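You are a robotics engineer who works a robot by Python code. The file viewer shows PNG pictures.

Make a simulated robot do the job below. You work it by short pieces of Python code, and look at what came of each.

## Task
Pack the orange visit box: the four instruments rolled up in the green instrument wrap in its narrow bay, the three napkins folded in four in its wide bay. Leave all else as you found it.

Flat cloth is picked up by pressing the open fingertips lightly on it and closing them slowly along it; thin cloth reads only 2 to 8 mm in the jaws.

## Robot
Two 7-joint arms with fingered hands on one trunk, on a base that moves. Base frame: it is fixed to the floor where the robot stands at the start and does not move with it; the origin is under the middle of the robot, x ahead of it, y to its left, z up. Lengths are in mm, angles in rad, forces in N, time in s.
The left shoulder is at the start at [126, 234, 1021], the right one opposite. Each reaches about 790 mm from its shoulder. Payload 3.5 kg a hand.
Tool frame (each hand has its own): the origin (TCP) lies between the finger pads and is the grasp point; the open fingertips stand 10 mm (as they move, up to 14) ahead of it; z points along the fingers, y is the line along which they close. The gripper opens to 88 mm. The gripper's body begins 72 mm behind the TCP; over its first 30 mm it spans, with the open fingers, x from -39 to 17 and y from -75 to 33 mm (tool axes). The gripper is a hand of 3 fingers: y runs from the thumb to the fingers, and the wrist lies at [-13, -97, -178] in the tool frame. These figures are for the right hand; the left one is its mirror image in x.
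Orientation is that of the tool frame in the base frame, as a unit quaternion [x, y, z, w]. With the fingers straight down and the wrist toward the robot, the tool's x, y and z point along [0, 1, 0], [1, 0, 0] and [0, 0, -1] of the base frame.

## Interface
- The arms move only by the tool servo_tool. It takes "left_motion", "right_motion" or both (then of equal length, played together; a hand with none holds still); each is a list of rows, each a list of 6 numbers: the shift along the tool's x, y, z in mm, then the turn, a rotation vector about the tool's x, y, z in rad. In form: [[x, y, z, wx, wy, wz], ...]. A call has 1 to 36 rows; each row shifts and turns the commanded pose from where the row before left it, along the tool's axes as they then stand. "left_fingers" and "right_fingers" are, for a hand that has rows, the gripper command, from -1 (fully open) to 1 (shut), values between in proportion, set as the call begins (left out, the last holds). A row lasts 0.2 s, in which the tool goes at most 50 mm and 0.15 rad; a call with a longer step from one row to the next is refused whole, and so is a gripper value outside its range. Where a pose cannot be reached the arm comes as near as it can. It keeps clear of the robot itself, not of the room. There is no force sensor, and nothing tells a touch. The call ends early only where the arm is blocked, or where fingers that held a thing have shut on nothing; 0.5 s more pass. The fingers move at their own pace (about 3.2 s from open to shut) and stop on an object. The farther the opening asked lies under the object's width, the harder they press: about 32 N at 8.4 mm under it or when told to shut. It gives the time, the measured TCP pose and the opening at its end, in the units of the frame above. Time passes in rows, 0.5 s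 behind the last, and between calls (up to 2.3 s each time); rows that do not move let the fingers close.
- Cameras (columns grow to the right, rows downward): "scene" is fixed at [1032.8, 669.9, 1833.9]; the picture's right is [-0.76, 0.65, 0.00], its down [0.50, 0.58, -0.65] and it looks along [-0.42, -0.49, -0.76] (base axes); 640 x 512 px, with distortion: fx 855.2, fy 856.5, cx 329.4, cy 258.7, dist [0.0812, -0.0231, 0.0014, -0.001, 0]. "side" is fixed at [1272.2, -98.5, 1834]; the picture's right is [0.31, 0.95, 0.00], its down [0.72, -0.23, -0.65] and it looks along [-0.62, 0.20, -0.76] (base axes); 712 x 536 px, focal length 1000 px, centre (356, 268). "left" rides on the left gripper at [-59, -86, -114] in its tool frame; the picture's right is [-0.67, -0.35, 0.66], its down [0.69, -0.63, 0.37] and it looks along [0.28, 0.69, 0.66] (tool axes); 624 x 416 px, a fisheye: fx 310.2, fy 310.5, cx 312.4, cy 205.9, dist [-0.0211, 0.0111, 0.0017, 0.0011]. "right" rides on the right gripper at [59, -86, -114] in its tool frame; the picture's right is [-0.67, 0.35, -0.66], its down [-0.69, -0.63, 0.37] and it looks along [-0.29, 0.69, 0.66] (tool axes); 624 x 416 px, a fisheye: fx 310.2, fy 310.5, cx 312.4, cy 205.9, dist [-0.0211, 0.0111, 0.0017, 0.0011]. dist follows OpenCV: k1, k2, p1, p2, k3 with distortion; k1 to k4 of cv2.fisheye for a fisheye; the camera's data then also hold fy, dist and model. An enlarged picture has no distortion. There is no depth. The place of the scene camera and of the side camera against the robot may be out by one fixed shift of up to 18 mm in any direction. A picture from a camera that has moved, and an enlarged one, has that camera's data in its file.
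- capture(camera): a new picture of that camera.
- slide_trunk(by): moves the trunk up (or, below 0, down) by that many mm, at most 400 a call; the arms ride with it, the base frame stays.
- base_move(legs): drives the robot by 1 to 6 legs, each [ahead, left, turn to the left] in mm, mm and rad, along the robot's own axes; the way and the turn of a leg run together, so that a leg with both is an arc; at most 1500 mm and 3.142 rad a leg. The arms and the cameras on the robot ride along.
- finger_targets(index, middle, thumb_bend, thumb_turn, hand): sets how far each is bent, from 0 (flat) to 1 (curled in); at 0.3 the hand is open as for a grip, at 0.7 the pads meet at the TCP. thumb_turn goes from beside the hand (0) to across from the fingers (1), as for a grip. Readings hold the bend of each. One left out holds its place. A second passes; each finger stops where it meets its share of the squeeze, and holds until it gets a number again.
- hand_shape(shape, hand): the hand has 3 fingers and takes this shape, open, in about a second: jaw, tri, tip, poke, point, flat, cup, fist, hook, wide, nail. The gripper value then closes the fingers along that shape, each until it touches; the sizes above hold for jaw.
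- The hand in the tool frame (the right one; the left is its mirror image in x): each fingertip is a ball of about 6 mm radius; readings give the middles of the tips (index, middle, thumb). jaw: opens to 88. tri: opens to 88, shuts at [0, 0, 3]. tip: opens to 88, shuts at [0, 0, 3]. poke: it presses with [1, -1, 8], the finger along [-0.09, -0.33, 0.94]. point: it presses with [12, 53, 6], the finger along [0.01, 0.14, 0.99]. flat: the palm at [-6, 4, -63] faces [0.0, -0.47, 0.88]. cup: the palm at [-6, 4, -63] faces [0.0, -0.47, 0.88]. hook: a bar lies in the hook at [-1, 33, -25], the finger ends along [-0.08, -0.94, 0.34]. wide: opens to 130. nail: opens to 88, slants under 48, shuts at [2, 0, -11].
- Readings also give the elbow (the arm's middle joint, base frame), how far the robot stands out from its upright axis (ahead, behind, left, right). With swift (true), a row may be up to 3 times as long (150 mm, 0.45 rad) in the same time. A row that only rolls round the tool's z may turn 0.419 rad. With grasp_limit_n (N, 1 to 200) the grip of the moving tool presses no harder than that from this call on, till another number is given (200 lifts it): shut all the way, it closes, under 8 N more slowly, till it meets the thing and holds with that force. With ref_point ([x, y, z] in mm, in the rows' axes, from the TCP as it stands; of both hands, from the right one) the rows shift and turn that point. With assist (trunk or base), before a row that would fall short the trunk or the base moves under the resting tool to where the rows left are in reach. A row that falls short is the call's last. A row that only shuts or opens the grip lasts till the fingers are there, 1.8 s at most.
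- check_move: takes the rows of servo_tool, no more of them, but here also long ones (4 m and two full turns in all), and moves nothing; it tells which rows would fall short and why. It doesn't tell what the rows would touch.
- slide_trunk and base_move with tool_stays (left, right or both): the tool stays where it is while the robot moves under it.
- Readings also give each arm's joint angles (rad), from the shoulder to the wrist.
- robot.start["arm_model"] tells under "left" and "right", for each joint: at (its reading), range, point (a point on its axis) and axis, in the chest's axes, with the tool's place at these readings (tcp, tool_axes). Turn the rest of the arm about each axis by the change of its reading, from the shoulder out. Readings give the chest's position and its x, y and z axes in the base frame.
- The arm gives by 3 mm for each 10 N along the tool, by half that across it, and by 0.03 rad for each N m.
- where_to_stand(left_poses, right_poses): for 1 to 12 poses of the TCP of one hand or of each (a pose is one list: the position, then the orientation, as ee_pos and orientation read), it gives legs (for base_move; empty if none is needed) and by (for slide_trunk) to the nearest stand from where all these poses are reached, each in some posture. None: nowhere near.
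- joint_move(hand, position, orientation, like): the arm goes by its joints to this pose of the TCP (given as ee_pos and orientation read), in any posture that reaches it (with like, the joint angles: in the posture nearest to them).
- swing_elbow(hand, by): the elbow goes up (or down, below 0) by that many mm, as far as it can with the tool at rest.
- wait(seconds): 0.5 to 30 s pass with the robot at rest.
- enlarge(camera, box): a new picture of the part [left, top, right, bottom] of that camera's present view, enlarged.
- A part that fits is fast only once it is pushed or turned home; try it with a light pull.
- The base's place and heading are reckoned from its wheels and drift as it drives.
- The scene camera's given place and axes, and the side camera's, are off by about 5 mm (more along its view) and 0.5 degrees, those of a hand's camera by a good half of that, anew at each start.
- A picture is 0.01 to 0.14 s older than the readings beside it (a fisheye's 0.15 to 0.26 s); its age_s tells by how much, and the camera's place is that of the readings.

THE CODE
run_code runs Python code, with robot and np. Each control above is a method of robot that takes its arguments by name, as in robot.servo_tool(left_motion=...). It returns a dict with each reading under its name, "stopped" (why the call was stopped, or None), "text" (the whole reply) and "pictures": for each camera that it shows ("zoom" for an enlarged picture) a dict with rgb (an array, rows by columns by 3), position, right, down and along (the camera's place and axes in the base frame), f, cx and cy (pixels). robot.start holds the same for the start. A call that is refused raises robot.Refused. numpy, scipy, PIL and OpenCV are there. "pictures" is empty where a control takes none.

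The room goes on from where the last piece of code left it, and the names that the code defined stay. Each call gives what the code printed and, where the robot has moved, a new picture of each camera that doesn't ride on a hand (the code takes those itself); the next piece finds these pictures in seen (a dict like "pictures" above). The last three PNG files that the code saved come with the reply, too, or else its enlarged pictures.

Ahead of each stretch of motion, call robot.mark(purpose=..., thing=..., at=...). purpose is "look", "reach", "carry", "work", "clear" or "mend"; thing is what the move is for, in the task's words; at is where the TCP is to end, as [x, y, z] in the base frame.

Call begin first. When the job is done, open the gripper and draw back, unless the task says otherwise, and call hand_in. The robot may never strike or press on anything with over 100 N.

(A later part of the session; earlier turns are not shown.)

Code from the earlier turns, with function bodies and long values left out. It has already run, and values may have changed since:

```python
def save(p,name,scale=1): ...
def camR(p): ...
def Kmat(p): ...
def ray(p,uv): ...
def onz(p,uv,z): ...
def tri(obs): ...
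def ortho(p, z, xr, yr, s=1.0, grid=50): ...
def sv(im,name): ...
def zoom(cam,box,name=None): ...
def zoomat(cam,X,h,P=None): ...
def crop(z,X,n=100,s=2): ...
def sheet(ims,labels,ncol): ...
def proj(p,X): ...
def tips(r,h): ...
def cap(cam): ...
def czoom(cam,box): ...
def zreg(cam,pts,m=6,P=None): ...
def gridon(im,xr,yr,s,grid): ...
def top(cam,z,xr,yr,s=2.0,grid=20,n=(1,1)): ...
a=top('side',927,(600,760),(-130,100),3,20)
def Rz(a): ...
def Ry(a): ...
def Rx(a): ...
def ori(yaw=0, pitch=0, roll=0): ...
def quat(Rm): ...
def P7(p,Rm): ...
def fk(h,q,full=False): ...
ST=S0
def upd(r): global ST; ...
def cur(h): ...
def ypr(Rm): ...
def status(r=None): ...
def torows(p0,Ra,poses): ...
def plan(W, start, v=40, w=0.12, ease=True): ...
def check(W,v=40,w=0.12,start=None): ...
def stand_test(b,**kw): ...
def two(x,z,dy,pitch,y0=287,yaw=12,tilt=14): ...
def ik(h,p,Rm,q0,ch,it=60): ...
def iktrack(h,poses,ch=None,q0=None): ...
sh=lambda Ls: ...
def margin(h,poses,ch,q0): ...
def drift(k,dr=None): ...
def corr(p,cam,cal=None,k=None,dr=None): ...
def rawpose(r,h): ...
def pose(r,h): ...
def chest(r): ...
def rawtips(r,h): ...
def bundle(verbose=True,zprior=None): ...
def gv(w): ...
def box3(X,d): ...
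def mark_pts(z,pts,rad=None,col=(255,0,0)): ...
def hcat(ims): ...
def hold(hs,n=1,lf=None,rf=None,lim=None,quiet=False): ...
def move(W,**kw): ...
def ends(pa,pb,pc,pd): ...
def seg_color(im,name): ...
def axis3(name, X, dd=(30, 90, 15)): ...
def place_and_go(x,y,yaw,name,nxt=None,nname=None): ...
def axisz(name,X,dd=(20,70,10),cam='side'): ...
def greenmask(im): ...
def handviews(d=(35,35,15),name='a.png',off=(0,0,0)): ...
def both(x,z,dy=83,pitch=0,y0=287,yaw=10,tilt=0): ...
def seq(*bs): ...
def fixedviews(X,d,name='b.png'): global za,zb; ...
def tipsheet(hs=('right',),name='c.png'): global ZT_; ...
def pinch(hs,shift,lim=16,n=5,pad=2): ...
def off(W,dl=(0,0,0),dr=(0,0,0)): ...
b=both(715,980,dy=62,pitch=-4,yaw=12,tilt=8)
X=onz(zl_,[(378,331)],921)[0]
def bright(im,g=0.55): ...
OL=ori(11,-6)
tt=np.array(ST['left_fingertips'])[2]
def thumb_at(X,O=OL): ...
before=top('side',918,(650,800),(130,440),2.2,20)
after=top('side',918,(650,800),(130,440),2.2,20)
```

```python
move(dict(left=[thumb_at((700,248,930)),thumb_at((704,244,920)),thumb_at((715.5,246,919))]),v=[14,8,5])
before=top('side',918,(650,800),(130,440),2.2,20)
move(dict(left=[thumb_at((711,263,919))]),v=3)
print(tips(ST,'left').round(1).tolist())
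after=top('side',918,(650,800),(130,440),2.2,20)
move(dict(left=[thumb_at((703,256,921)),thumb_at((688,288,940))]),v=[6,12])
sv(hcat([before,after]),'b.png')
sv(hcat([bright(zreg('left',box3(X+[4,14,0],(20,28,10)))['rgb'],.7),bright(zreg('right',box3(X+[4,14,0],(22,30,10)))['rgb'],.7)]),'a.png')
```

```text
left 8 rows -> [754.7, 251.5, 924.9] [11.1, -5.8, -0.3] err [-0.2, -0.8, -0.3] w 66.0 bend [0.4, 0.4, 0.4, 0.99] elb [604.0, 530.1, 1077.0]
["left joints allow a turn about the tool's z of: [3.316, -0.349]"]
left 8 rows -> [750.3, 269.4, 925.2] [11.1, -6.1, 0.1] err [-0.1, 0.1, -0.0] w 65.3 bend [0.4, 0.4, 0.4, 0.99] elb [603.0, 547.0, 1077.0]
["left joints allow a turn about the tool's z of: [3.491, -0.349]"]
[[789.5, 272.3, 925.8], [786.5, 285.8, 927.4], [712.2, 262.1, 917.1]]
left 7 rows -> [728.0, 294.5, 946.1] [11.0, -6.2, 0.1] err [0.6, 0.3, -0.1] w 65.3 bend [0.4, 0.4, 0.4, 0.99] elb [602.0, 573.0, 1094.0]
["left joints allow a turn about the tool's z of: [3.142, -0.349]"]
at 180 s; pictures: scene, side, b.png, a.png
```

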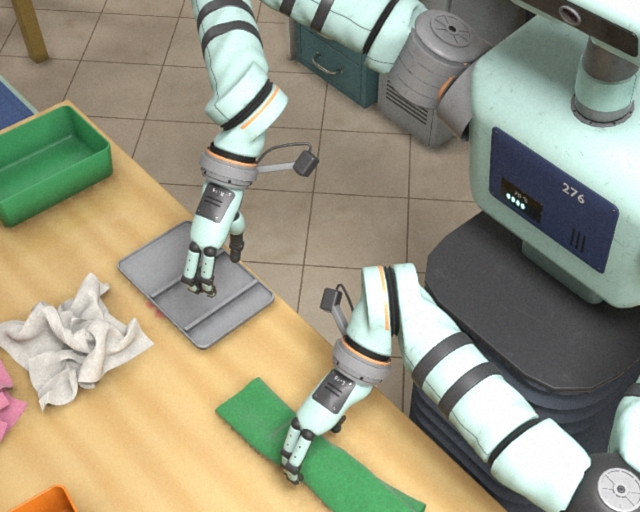

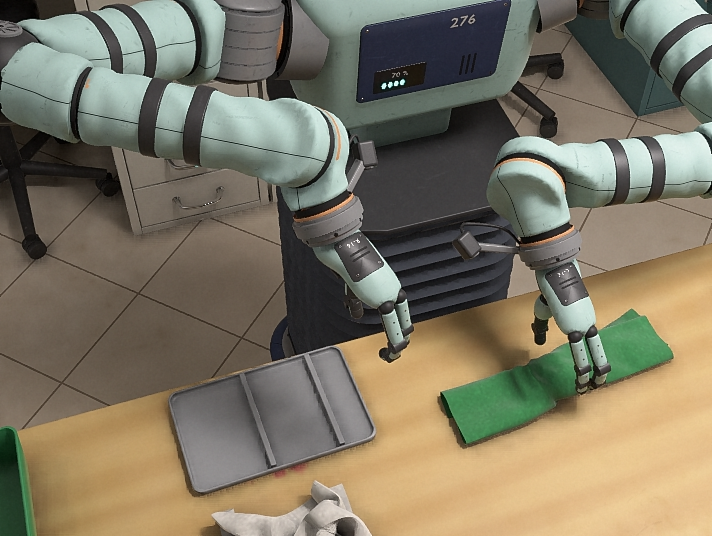

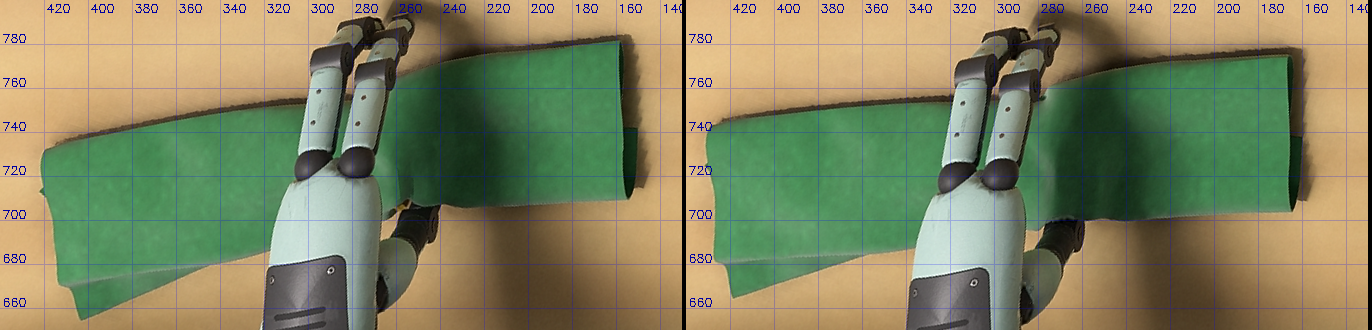

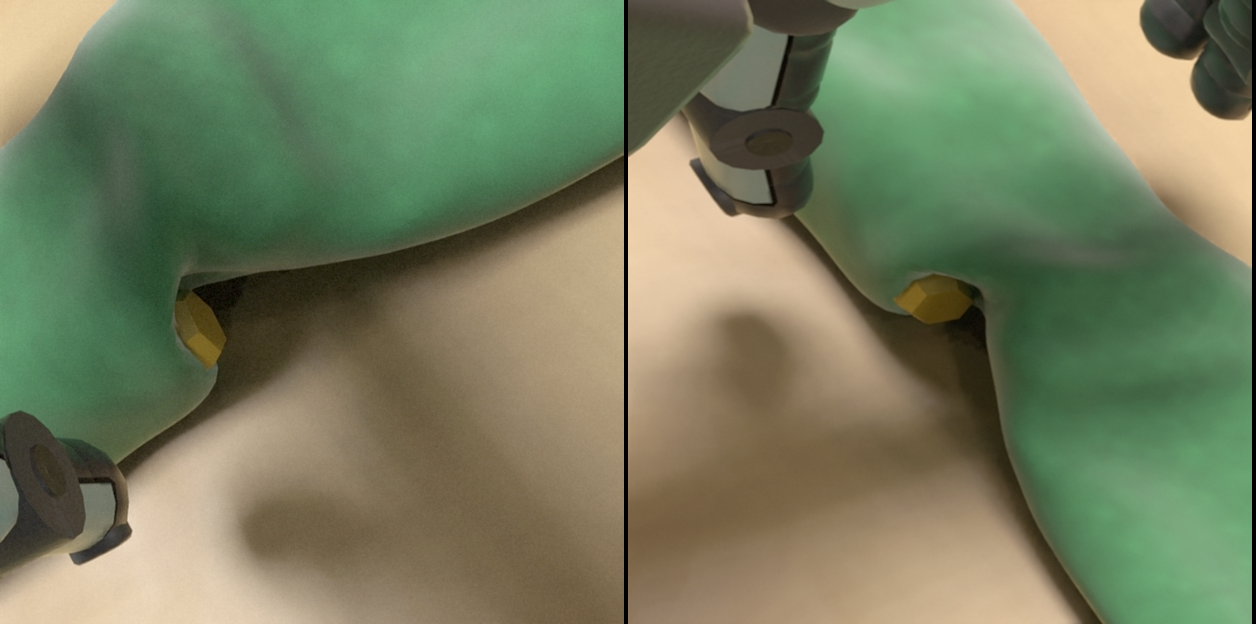

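```python
zl_=zreg('left',box3(X+[4,14,0],(20,28,10))); zr_=zreg('right',box3(X+[4,14,0],(22,30,10)))
Bt,e=tri([(zl_,(208,328)),(zr_,(938-628,306))]); print(Bt,e)
sv(hcat([bright(top('left',917,(680,760),(200,300),6,10)),bright(top('right',917,(680,760),(200,300),6,10))]),'b.png')
tt=np.array(ST['left_fingertips'])[2]; OL=ori(-8,-8); OR=ori(70,0)
W=dict(right=[((728,160,985),ori(55,0)),((735,178,940),OR)],left=[thumb_at((696,262,938),ori(0,-7)),thumb_at((702,255,922),OL)])
move(W,chk=True)
print(check(dict(right=W['right']+[((735,178,922),OR)],left=W['left']+[thumb_at((708,275,919),OL)])))
```

```text
[711.4  271.69 914.35] [0.3, 0.3]
9 rows; right hand would fall short: row 6, 7, 8 (row 6: joint 7 at its end (1 is at the shoulder); short by 16.0 mm and 0.105 rad; another posture of the arm reaches the last pose; with assist the robot looks for a place from which the rows are in reach)
left fingertips at the last pose, as now bent (base frame): [[774.0, 240.0, 934.0], [776.0, 254.0, 934.0], [698.0, 256.0, 923.0]]
right fingertips at the last pose, as now bent (base frame): [[736.0, 207.0, 936.0], [749.0, 202.0, 937.0], [721.0, 152.0, 938.0]]
right hand would fall short: row 1, 2, 3 (row 1: joint 7 at its end (1 is at the shoulder); short by 18.0 mm and 0.105 rad; another posture of the arm reaches the last pose; with assist the robot looks for a place from which the rows are in reach)
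left fingertips at the last pose, as now bent (base frame): [[780.0, 260.0, 931.0], [782.0, 274.0, 931.0], [704.0, 276.0, 920.0]]
right fingertips at the last pose, as now bent (base frame): [[736.0, 207.0, 918.0], [749.0, 202.0, 919.0], [721.0, 152.0, 920.0]]
at 180 s; pictures: scene, side, b.png
```

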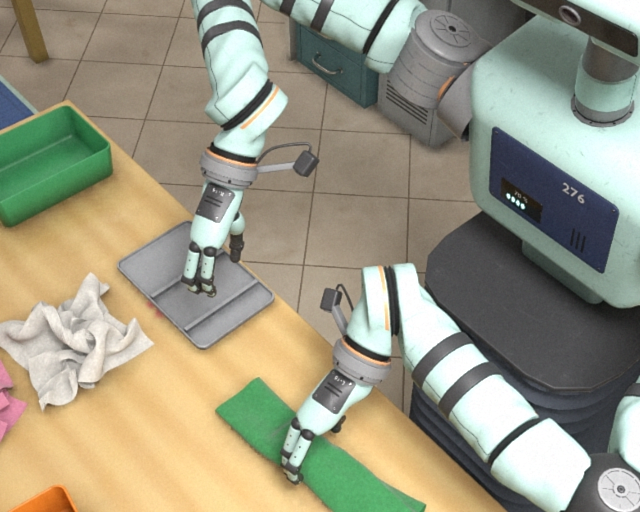

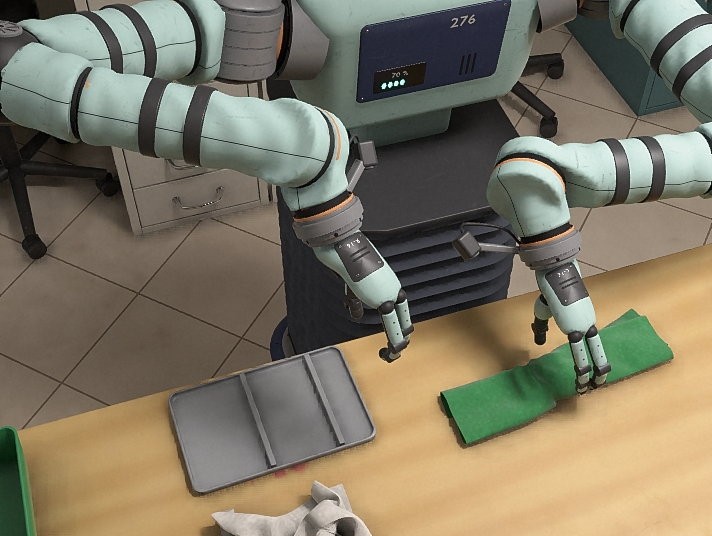

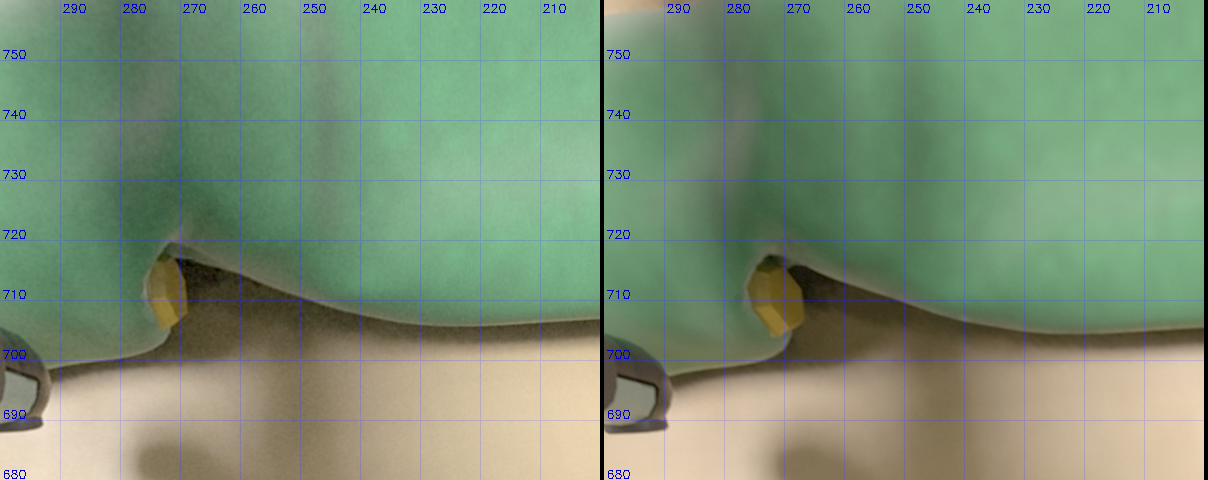

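```python
robot.mark(purpose='mend',thing='yellow instrument',at=[735,172,922])
r=upd(robot.swing_elbow(hand='right',by=-130)); status(); print(r['right_joint angles'])
OR=ori(60,6)
W=dict(right=[((722,145,985),ori(48,3)),((728,166,940),OR)],left=[thumb_at((696,272,938),ori(0,-7)),thumb_at((702,259,922),OL)])
move(W,chk=True)
print(check(dict(right=W['right']+[((728,166,922),OR)],left=W['left']+[thumb_at((708,285,919),OL)])))
```

```text
left [728.7, 294.0, 945.9] [11.1, -6.1, 0.1] w 65.3 bend [0.4, 0.4, 0.4, 0.99] elb [602.0, 573.0, 1093.0]
right [699.8, 89.4, 1049.0] [19.8, -0.0, 0.2] w 42.8 bend [0.5, 0.5, 0.52, 1.0] elb [487.0, -196.0, 1129.0]
t 181.3 stopped None base [231.0, 283.6, -0.004] chest [250.8, 282.0, 1129.9]
[1.178, 1.262, -0.555, 2.217, -2.41, 1.777, -2.875]
7 rows; right hand would fall short: row 6, 7 (row 6: joint 7 at its end (1 is at the shoulder); short by 18.0 mm and 0.105 rad; another posture of the arm reaches the last pose; with assist the robot looks for a place from which the rows are in reach)
left fingertips at the last pose, as now bent (base frame): [[773.0, 244.0, 934.0], [775.0, 258.0, 934.0], [697.0, 260.0, 923.0]]
right fingertips at the last pose, as now bent (base frame): [[733.0, 194.0, 933.0], [745.0, 187.0, 934.0], [709.0, 142.0, 941.0]]
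right hand would fall short: row 2, 3 (row 2: joint 7 at its end (1 is at the shoulder); short by 46.0 mm and 0.192 rad; another posture of the arm reaches the last pose; with assist the robot looks for a place from which the rows are in reach)
left fingertips at the last pose, as now bent (base frame): [[779.0, 270.0, 931.0], [781.0, 284.0, 931.0], [703.0, 286.0, 920.0]]
right fingertips at the last pose, as now bent (base frame): [[733.0, 193.0, 916.0], [745.0, 187.0, 917.0], [709.0, 142.0, 924.0]]
at 181 s; pictures: scene, side
```

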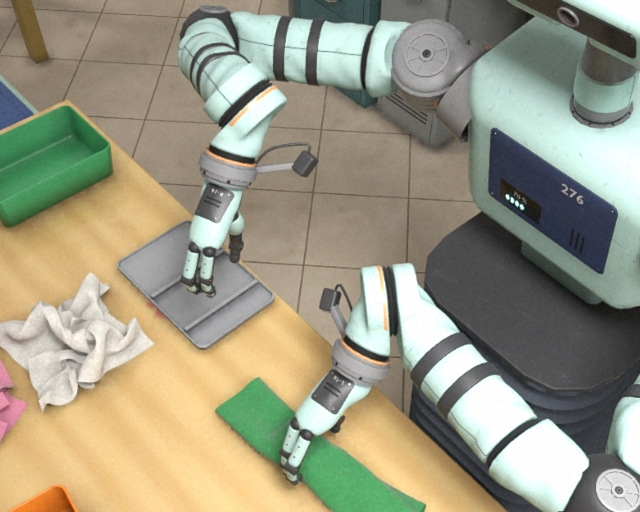

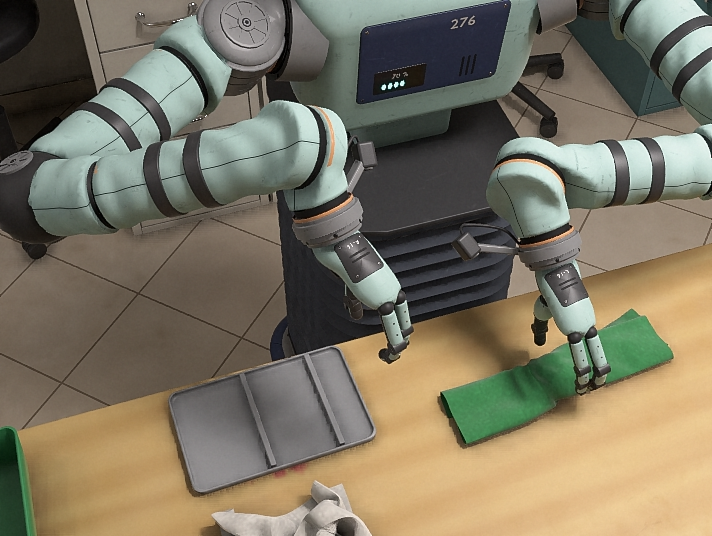

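```python
OL=ori(-15,-8)
for yw,pt,tl in((20,6,18),(30,3,15),(15,8,22)):
    OR=ori(yw,pt,tl); fr=np.array(ST['right_fingertips']); 
    tc=np.array([738,186,919.5])-OR@fr[1]
    W=dict(right=[(tc+[-8,-25,60],OR),(tc+[0,0,18],OR),(tc,OR),(tc,OR)],left=[thumb_at((696,272,938),ori(-5,-7)),thumb_at((702,259,922),OL),thumb_at((712,260,918),OL),thumb_at((709,285,918),OL)])
    print(yw,pt,tl,tc,check(W))
```

```text
20 6 18 [709.61 183.76 928.15] every row is in reach
left fingertips at the last pose, as now bent (base frame): [[777.0, 261.0, 930.0], [781.0, 275.0, 930.0], [704.0, 286.0, 919.0]]
right fingertips at the last pose, as now bent (base frame): [[729.0, 200.0, 923.0], [733.0, 187.0, 920.0], [678.0, 176.0, 930.0]]
30 3 15 [709.91 178.89 926.29] every row is in reach
left fingertips at the last pose, as now bent (base frame): [[777.0, 261.0, 930.0], [781.0, 275.0, 930.0], [704.0, 286.0, 919.0]]
right fingertips at the last pose, as now bent (base frame): [[726.0, 199.0, 923.0], [733.0, 187.0, 920.0], [680.0, 166.0, 926.0]]
15 8 22 [710.01 185.94 929.61] every row is in reach
left fingertips at the last pose, as now bent (base frame): [[777.0, 261.0, 930.0], [781.0, 275.0, 930.0], [704.0, 286.0, 919.0]]
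right fingertips at the last pose, as now bent (base frame): [[730.0, 200.0, 924.0], [733.0, 187.0, 920.0], [677.0, 180.0, 932.0]]
at 181 s; pictures: scene, side
```

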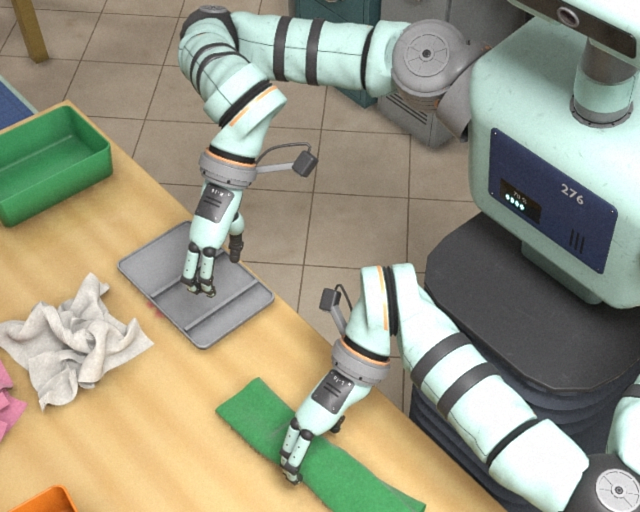

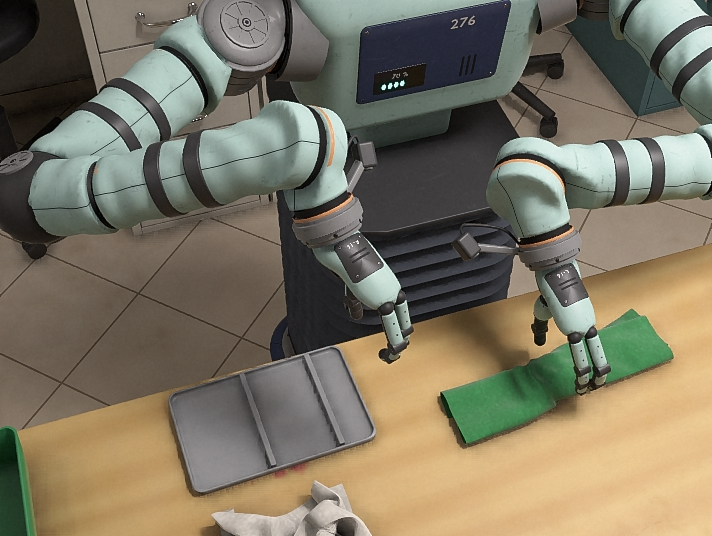

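```python
OR=ori(20,6,16); tc=np.array([723,180,918.0])-OR@fr[1]
W=dict(right=[(tc+[-6,-25,60],OR),(tc+[0,0,18],OR),(tc+[0,0,5],OR)],left=[thumb_at((696,272,938),ori(-5,-7)),thumb_at((702,259,922),OL),thumb_at((711.5,260,918.6),OL)])
move(W,v=[25,14,6])
move(dict(right=[(tc,OR)]),v=2)
print(tips(ST,'right').round(1).tolist())
before=top('side',918,(650,800),(130,450),2.1,20)
move(dict(left=[thumb_at((710,283,918.6),OL)]),v=2.5)
print(tips(ST,'left').round(1).tolist())
after=top('side',918,(650,800),(130,450),2.1,20)
sv(hcat([before,after]),'b.png')
sv(hcat([bright(zreg('left',box3((712,278,917),(22,30,10)))['rgb'],.7),bright(zreg('right',box3((712,278,917),(22,30,10)))['rgb'],.7)]),'a.png')
```

```text
right 11 rows -> [694.4, 178.4, 931.6] [20.2, 5.9, 15.8] err [-0.2, 0.5, 0.2] w 42.8 bend [0.5, 0.5, 0.52, 1.0] elb [512.0, -158.0, 1053.0]
left 11 rows -> [747.4, 249.7, 928.2] [-15.3, -8.1, -0.2] err [-1.2, -0.2, 0.3] w 65.3 bend [0.4, 0.4, 0.4, 0.99] elb [592.0, 579.0, 1058.0]
["left joints allow a turn about the tool's z of: [4.363, -0.698]", "right joints allow a turn about the tool's z of: [0.524, -0.349]"]
right 4 rows -> [694.2, 178.4, 927.4] [19.6, 6.0, 15.9] err [-0.4, 0.5, 1.0] w 42.8 bend [0.5, 0.5, 0.52, 1.0] elb [512.0, -160.0, 1058.0]
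["right joints allow a turn about the tool's z of: [0.524, -0.349]"]
[[718.2, 194.0, 922.4], [722.6, 180.3, 919.0], [666.2, 169.3, 928.4]]
left 11 rows -> [747.1, 273.1, 928.6] [-15.3, -8.1, -0.2] err [-0.0, 0.2, 0.7] w 63.2 bend [0.4, 0.4, 0.42, 0.99] elb [587.0, 602.0, 1058.0]
["left joints allow a turn about the tool's z of: [5.236, -0.698]"]
[[783.5, 258.2, 930.5], [786.8, 271.8, 932.0], [708.9, 284.0, 920.8]]
at 188 s; pictures: scene, side, b.png, a.png
```

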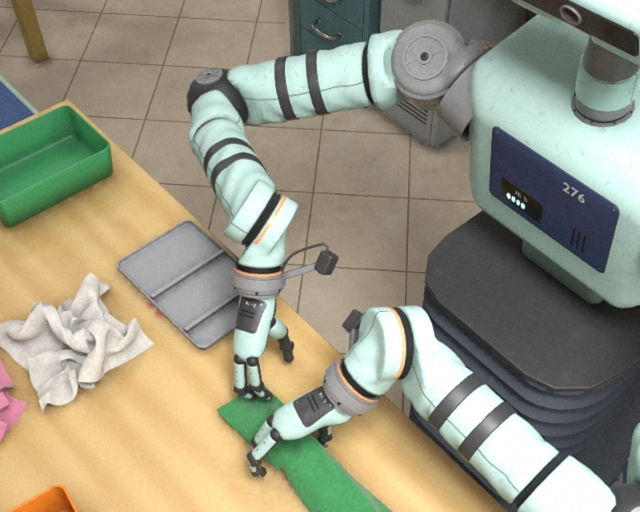

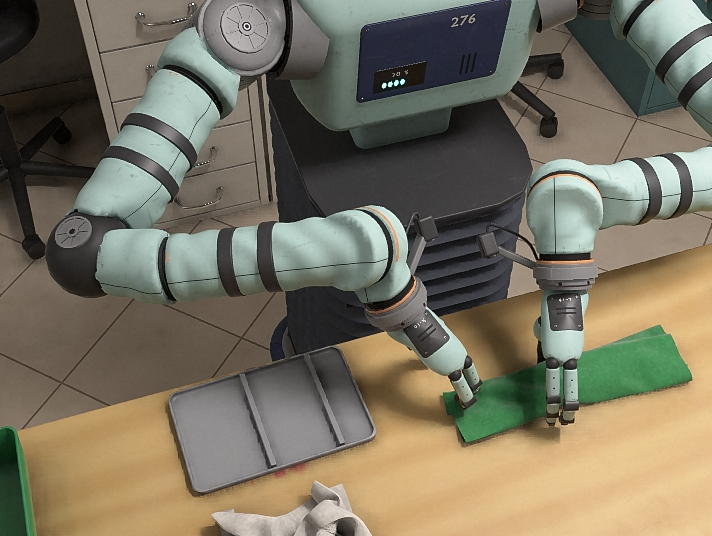

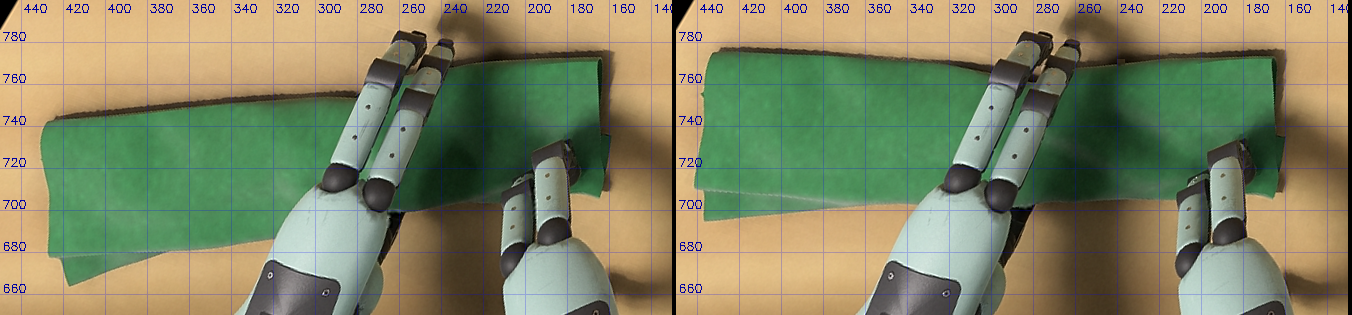

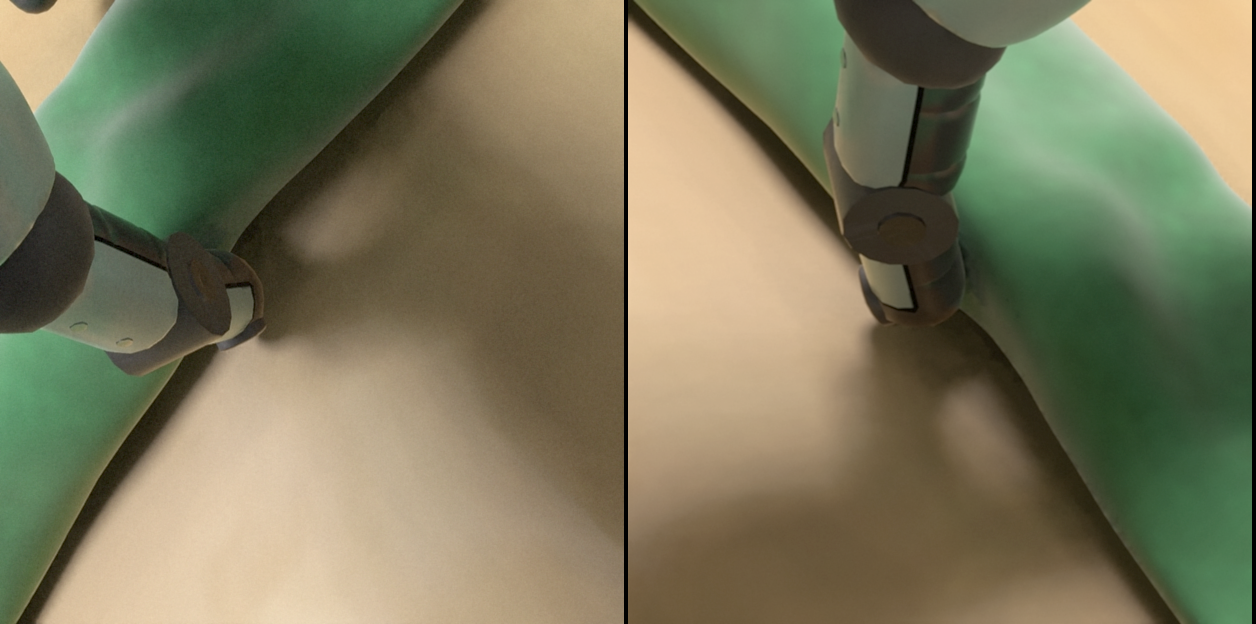

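```python
move(dict(left=[thumb_at((701,279,922),OL),thumb_at((690,300,938),OL)]),v=[6,12])
sv(hcat([bright(zreg('left',box3((714,286,917),(22,35,10)))['rgb'],.7),bright(zreg('right',box3((714,286,917),(22,35,10)))['rgb'],.7)]),'a.png')
fixedviews((735,300,925),(50,145,10))
sv(hcat([zreg('side',box3((740,430,918),(45,22,10)))['rgb'],bright(zreg('right',box3((735,380,917),(40,70,10)))['rgb'],.7)]),'c.png')
```

```text
left 6 rows -> [726.9, 290.2, 947.6] [-14.9, -8.2, 0.2] err [-0.2, 0.4, 0.3] w 63.2 bend [0.4, 0.4, 0.42, 0.99] elb [584.0, 618.0, 1068.0]
["left joints allow a turn about the tool's z of: [2.967, -0.698]"]
at 189 s; pictures: scene, side, a.png, b.png, c.png
```

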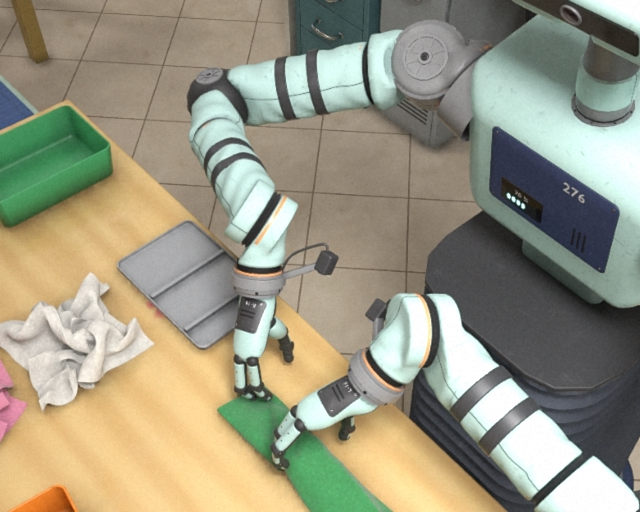

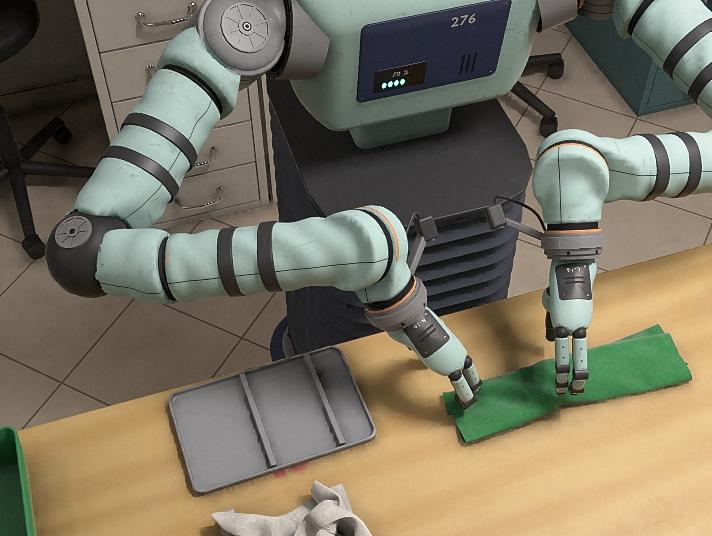

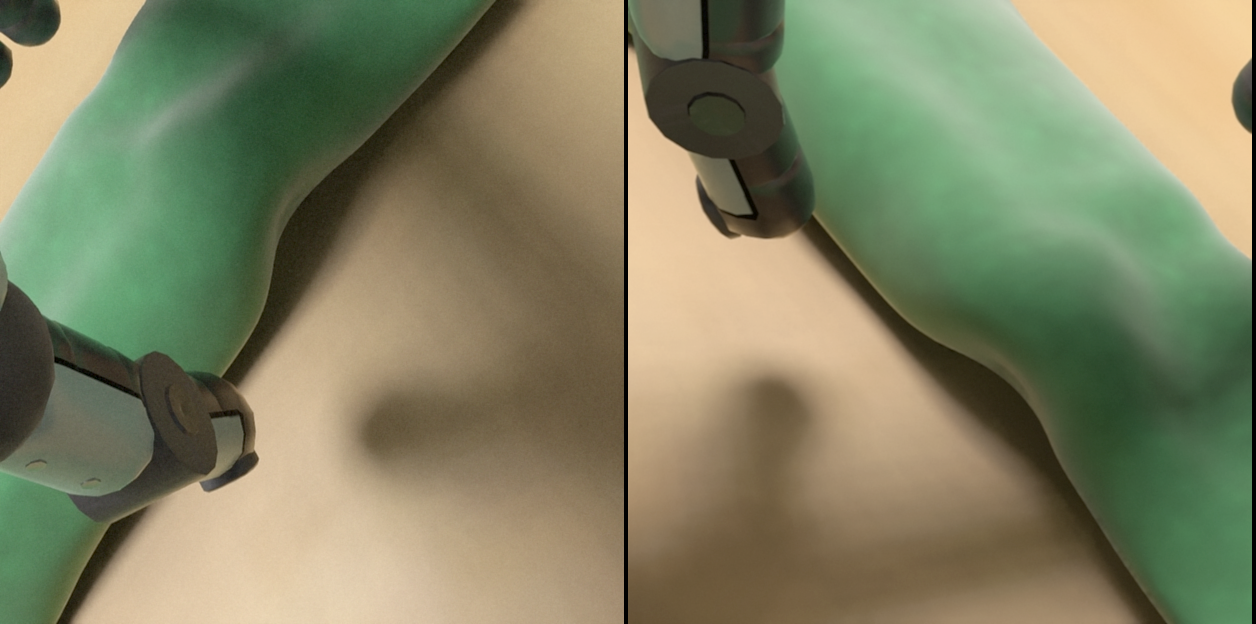

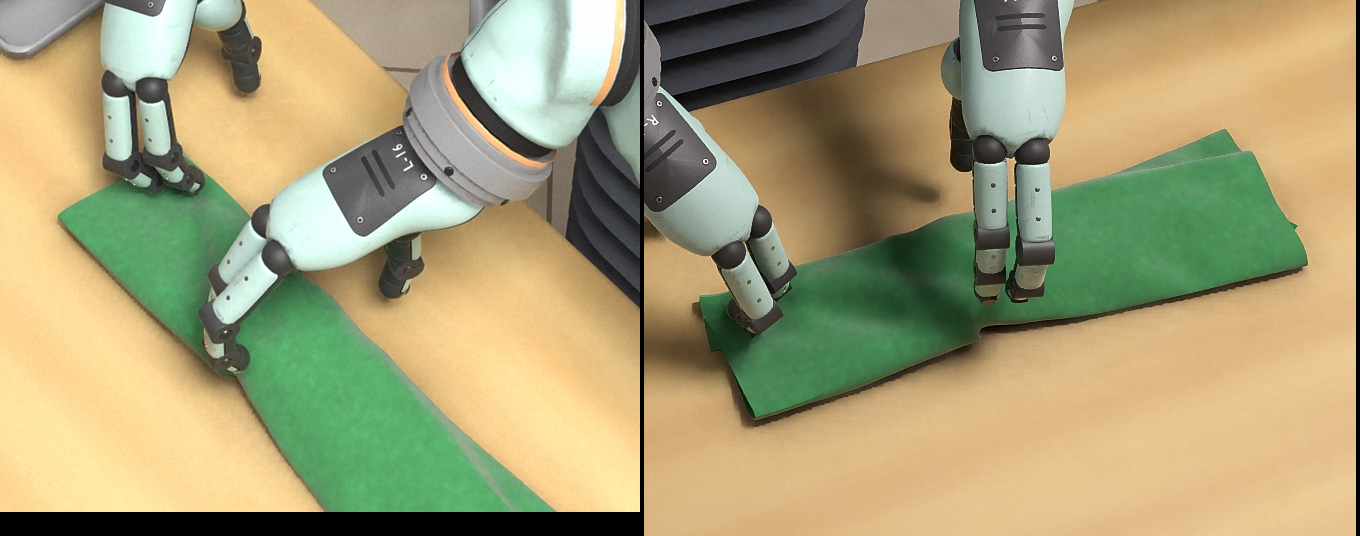

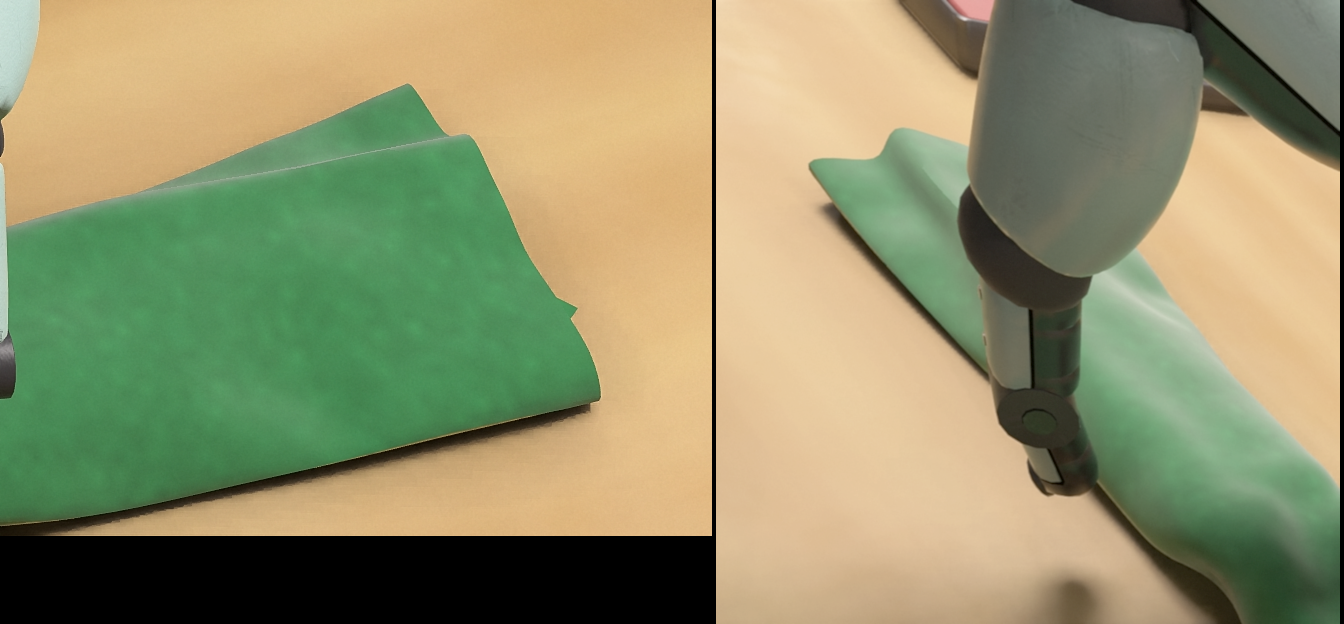

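```python
status()
import inspect
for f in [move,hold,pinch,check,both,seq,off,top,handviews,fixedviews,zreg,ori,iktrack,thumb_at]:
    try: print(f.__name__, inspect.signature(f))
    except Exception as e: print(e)
fixedviews([735,300,925],190,'fx')
handviews(120,'hv',[0,0,0]) if False else None
a=cap('left'); b=cap('right')
sv(hcat([a['rgb'],b['rgb']]),'hands')
```

```text
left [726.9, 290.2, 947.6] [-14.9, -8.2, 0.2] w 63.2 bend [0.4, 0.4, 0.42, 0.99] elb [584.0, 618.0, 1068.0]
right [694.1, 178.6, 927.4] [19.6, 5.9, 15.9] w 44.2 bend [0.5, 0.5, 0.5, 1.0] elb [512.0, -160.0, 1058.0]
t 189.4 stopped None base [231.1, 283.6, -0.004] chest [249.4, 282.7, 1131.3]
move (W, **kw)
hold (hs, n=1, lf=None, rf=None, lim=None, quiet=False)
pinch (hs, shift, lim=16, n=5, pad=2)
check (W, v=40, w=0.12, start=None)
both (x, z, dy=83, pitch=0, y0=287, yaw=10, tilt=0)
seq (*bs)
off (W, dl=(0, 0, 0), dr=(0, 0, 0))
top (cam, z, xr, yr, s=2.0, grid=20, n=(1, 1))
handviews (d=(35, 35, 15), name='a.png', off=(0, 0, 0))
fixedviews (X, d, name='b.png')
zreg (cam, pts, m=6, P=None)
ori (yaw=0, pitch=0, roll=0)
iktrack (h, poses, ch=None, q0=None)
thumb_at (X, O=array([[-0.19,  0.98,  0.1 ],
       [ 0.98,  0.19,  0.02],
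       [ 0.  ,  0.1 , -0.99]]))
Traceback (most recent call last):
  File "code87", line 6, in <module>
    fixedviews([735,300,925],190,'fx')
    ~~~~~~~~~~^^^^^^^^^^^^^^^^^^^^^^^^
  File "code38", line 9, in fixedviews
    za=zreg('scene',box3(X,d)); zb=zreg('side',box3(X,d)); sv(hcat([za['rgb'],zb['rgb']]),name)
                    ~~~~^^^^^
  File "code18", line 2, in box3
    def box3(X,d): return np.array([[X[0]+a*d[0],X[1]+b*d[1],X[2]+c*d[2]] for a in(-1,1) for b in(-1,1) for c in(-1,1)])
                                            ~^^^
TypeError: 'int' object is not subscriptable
at 189 s; pictures: none, as the robot has not moved
```

```python
fixedviews([735,300,925],(90,170,30),'fx.png')
a=cap('left'); b=cap('right')
sv(hcat([a['rgb'],b['rgb']]),'hands.png')
a=cap('scene'); b=cap('side')
sv(hcat([a['rgb'],b['rgb']]),'fixed.png')
```

```text
at 189 s; pictures: fx.png, hands.png, fixed.png
```

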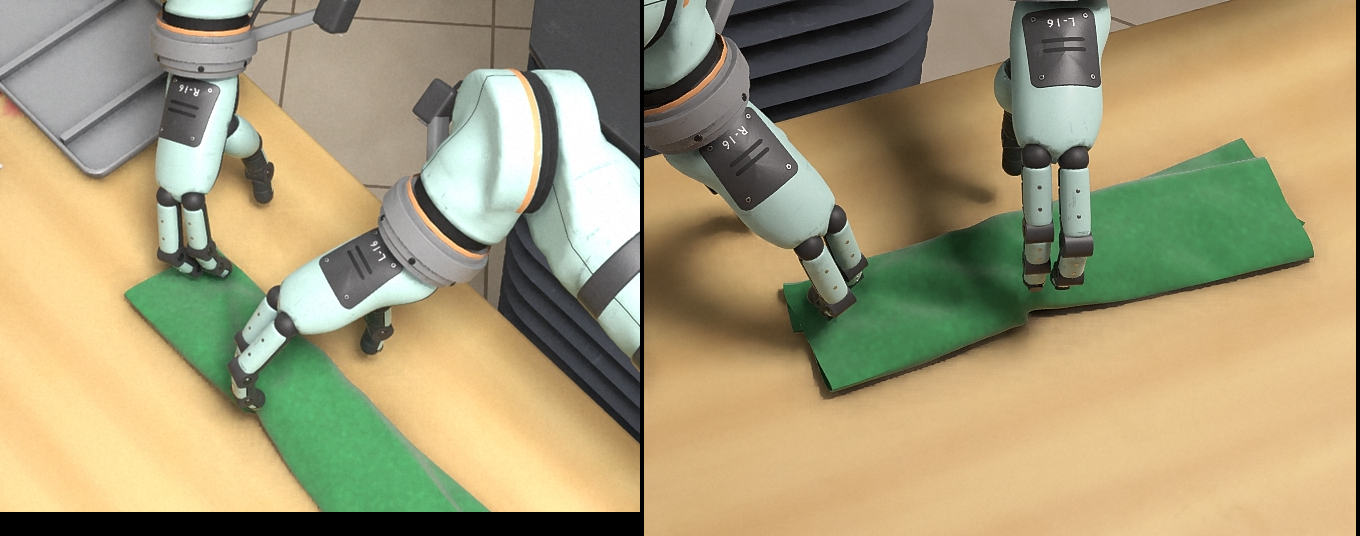

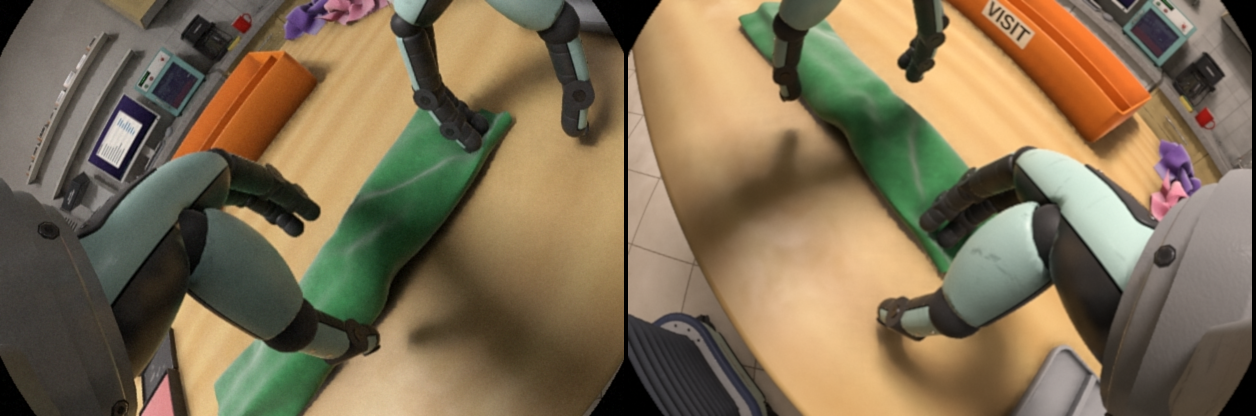

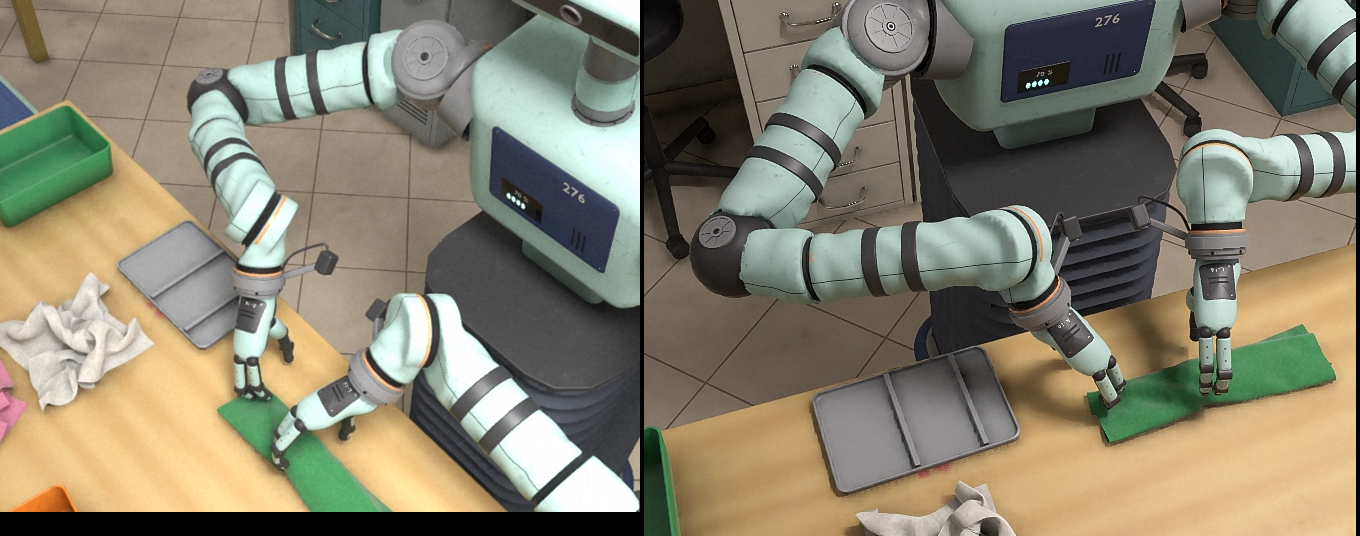

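```python
za=zreg('side',box3([735,420,918],(50,40,10))); zb=zreg('side',box3([735,185,918],(50,40,10)))
sv(hcat([bright(za['rgb']) if False else za['rgb'],zb['rgb']]),'ends.png')
za=zreg('left',box3([735,410,918],(50,45,10))); zb=zreg('left',box3([735,190,918],(50,45,10)))
sv(hcat([za['rgb'],zb['rgb']]),'ends2.png')
im=top('side',918,(660,820),(130,480),3.0,20,(1,2))
sv(im,'top.png')
```

```text
at 189 s; pictures: ends.png, ends2.png, top.png
```

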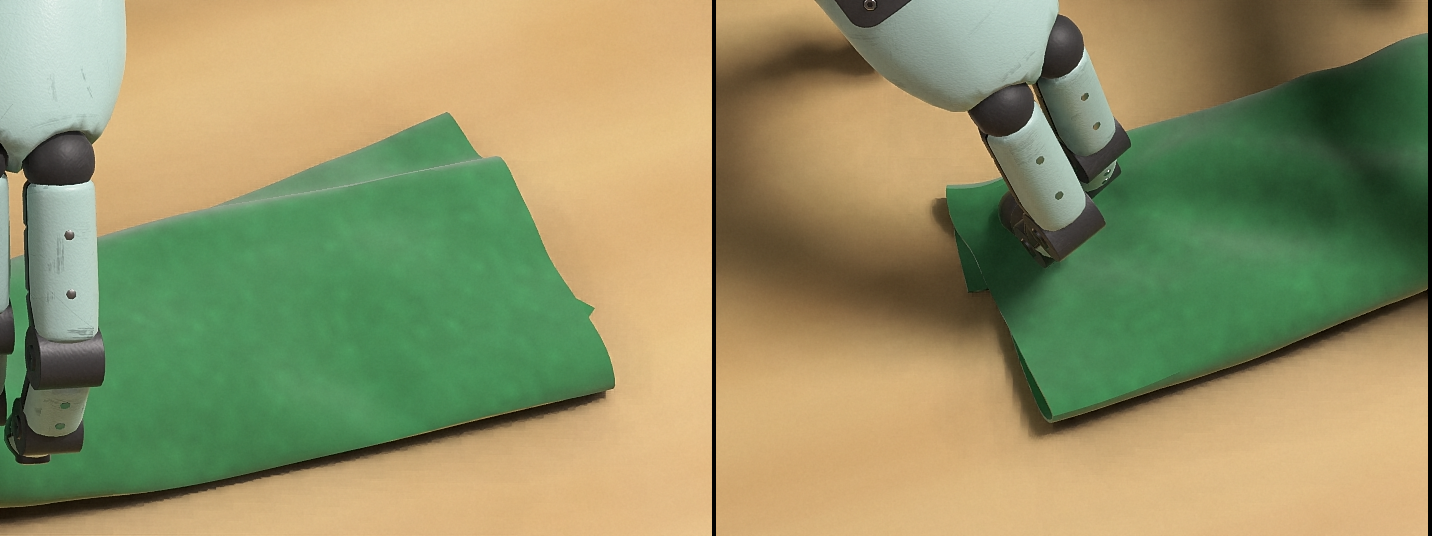

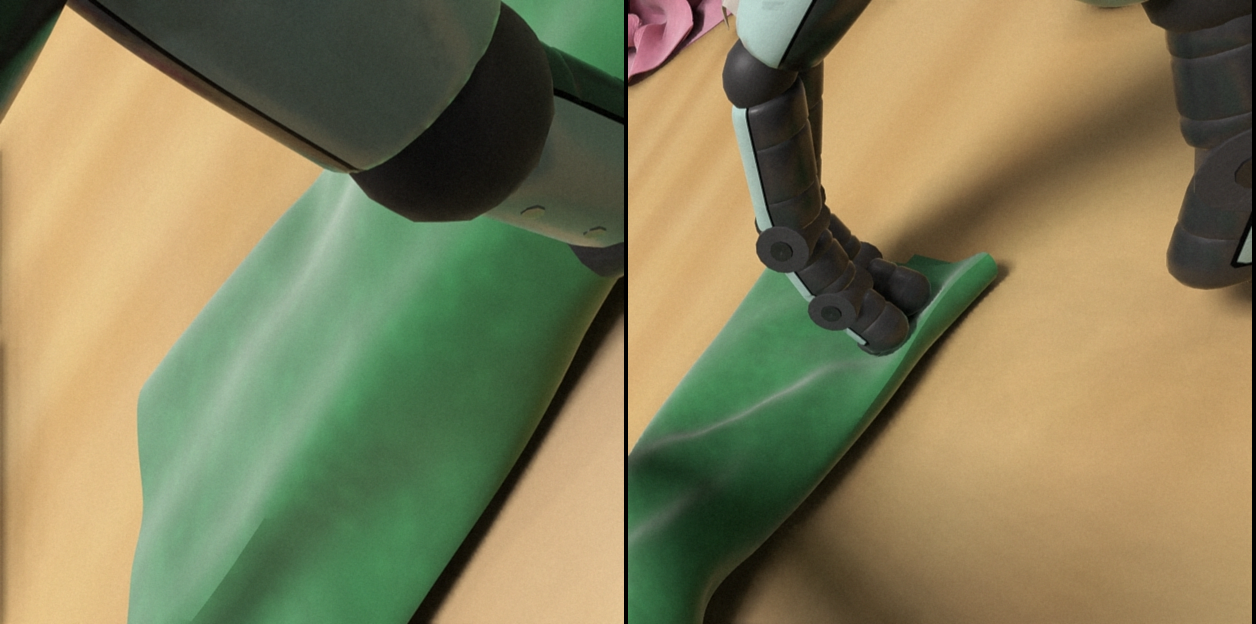

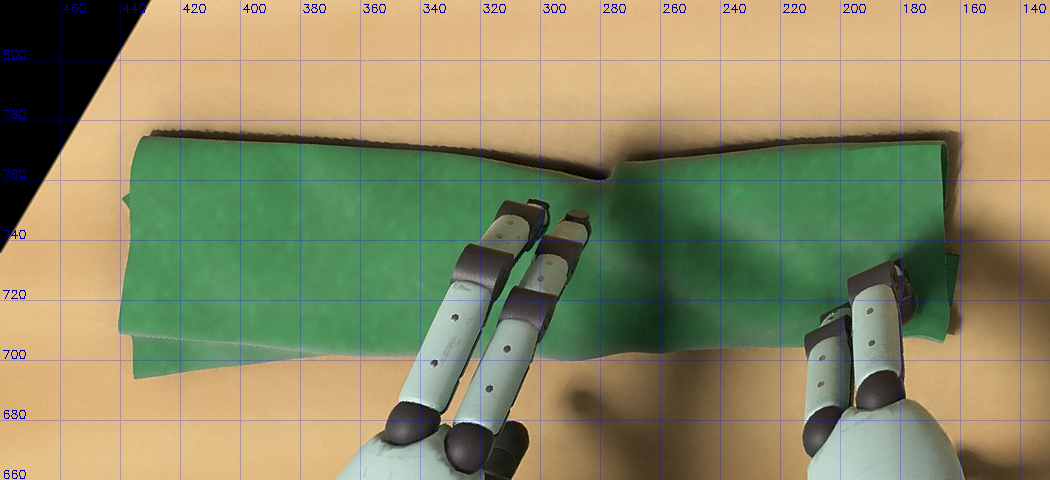

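```python
for h in ('left','right'):
    p,R=cur(h); print(h,[np.round(R.T@(t-p),1) for t in tips(ST,h)])
W=dict(left=[(np.array([732,350,962.]),ori(-8,-3)),(np.array([735,417,950.]),ori(0,2)),(np.array([735,417,936.]),ori(0,2))],
       right=[(np.array([700,179,952.]),ori(15,5,11)),(np.array([739,185,952.]),ori(2,2)),(np.array([739,185,936.]),ori(0,2))])
print(move(W,chk=True,usecmd=True))
```

```text
left [array([-4.7, 38.9,  3.6]), array([ 9.2, 38.7,  2. ]), array([  0.5, -40.4,   2.2])]
right [array([ 5.8, 28.3,  3.8]), array([-8.6, 28.3,  3. ]), array([  0.2, -29.3,   2.2])]
6 rows; every row is in reach
left fingertips at the last pose, as now bent (base frame): [[769.0, 413.0, 932.0], [769.0, 427.0, 932.0], [690.0, 419.0, 936.0]]
right fingertips at the last pose, as now bent (base frame): [[762.0, 191.0, 931.0], [762.0, 177.0, 932.0], [706.0, 186.0, 935.0]]
None
at 189 s; pictures: scene, side
```

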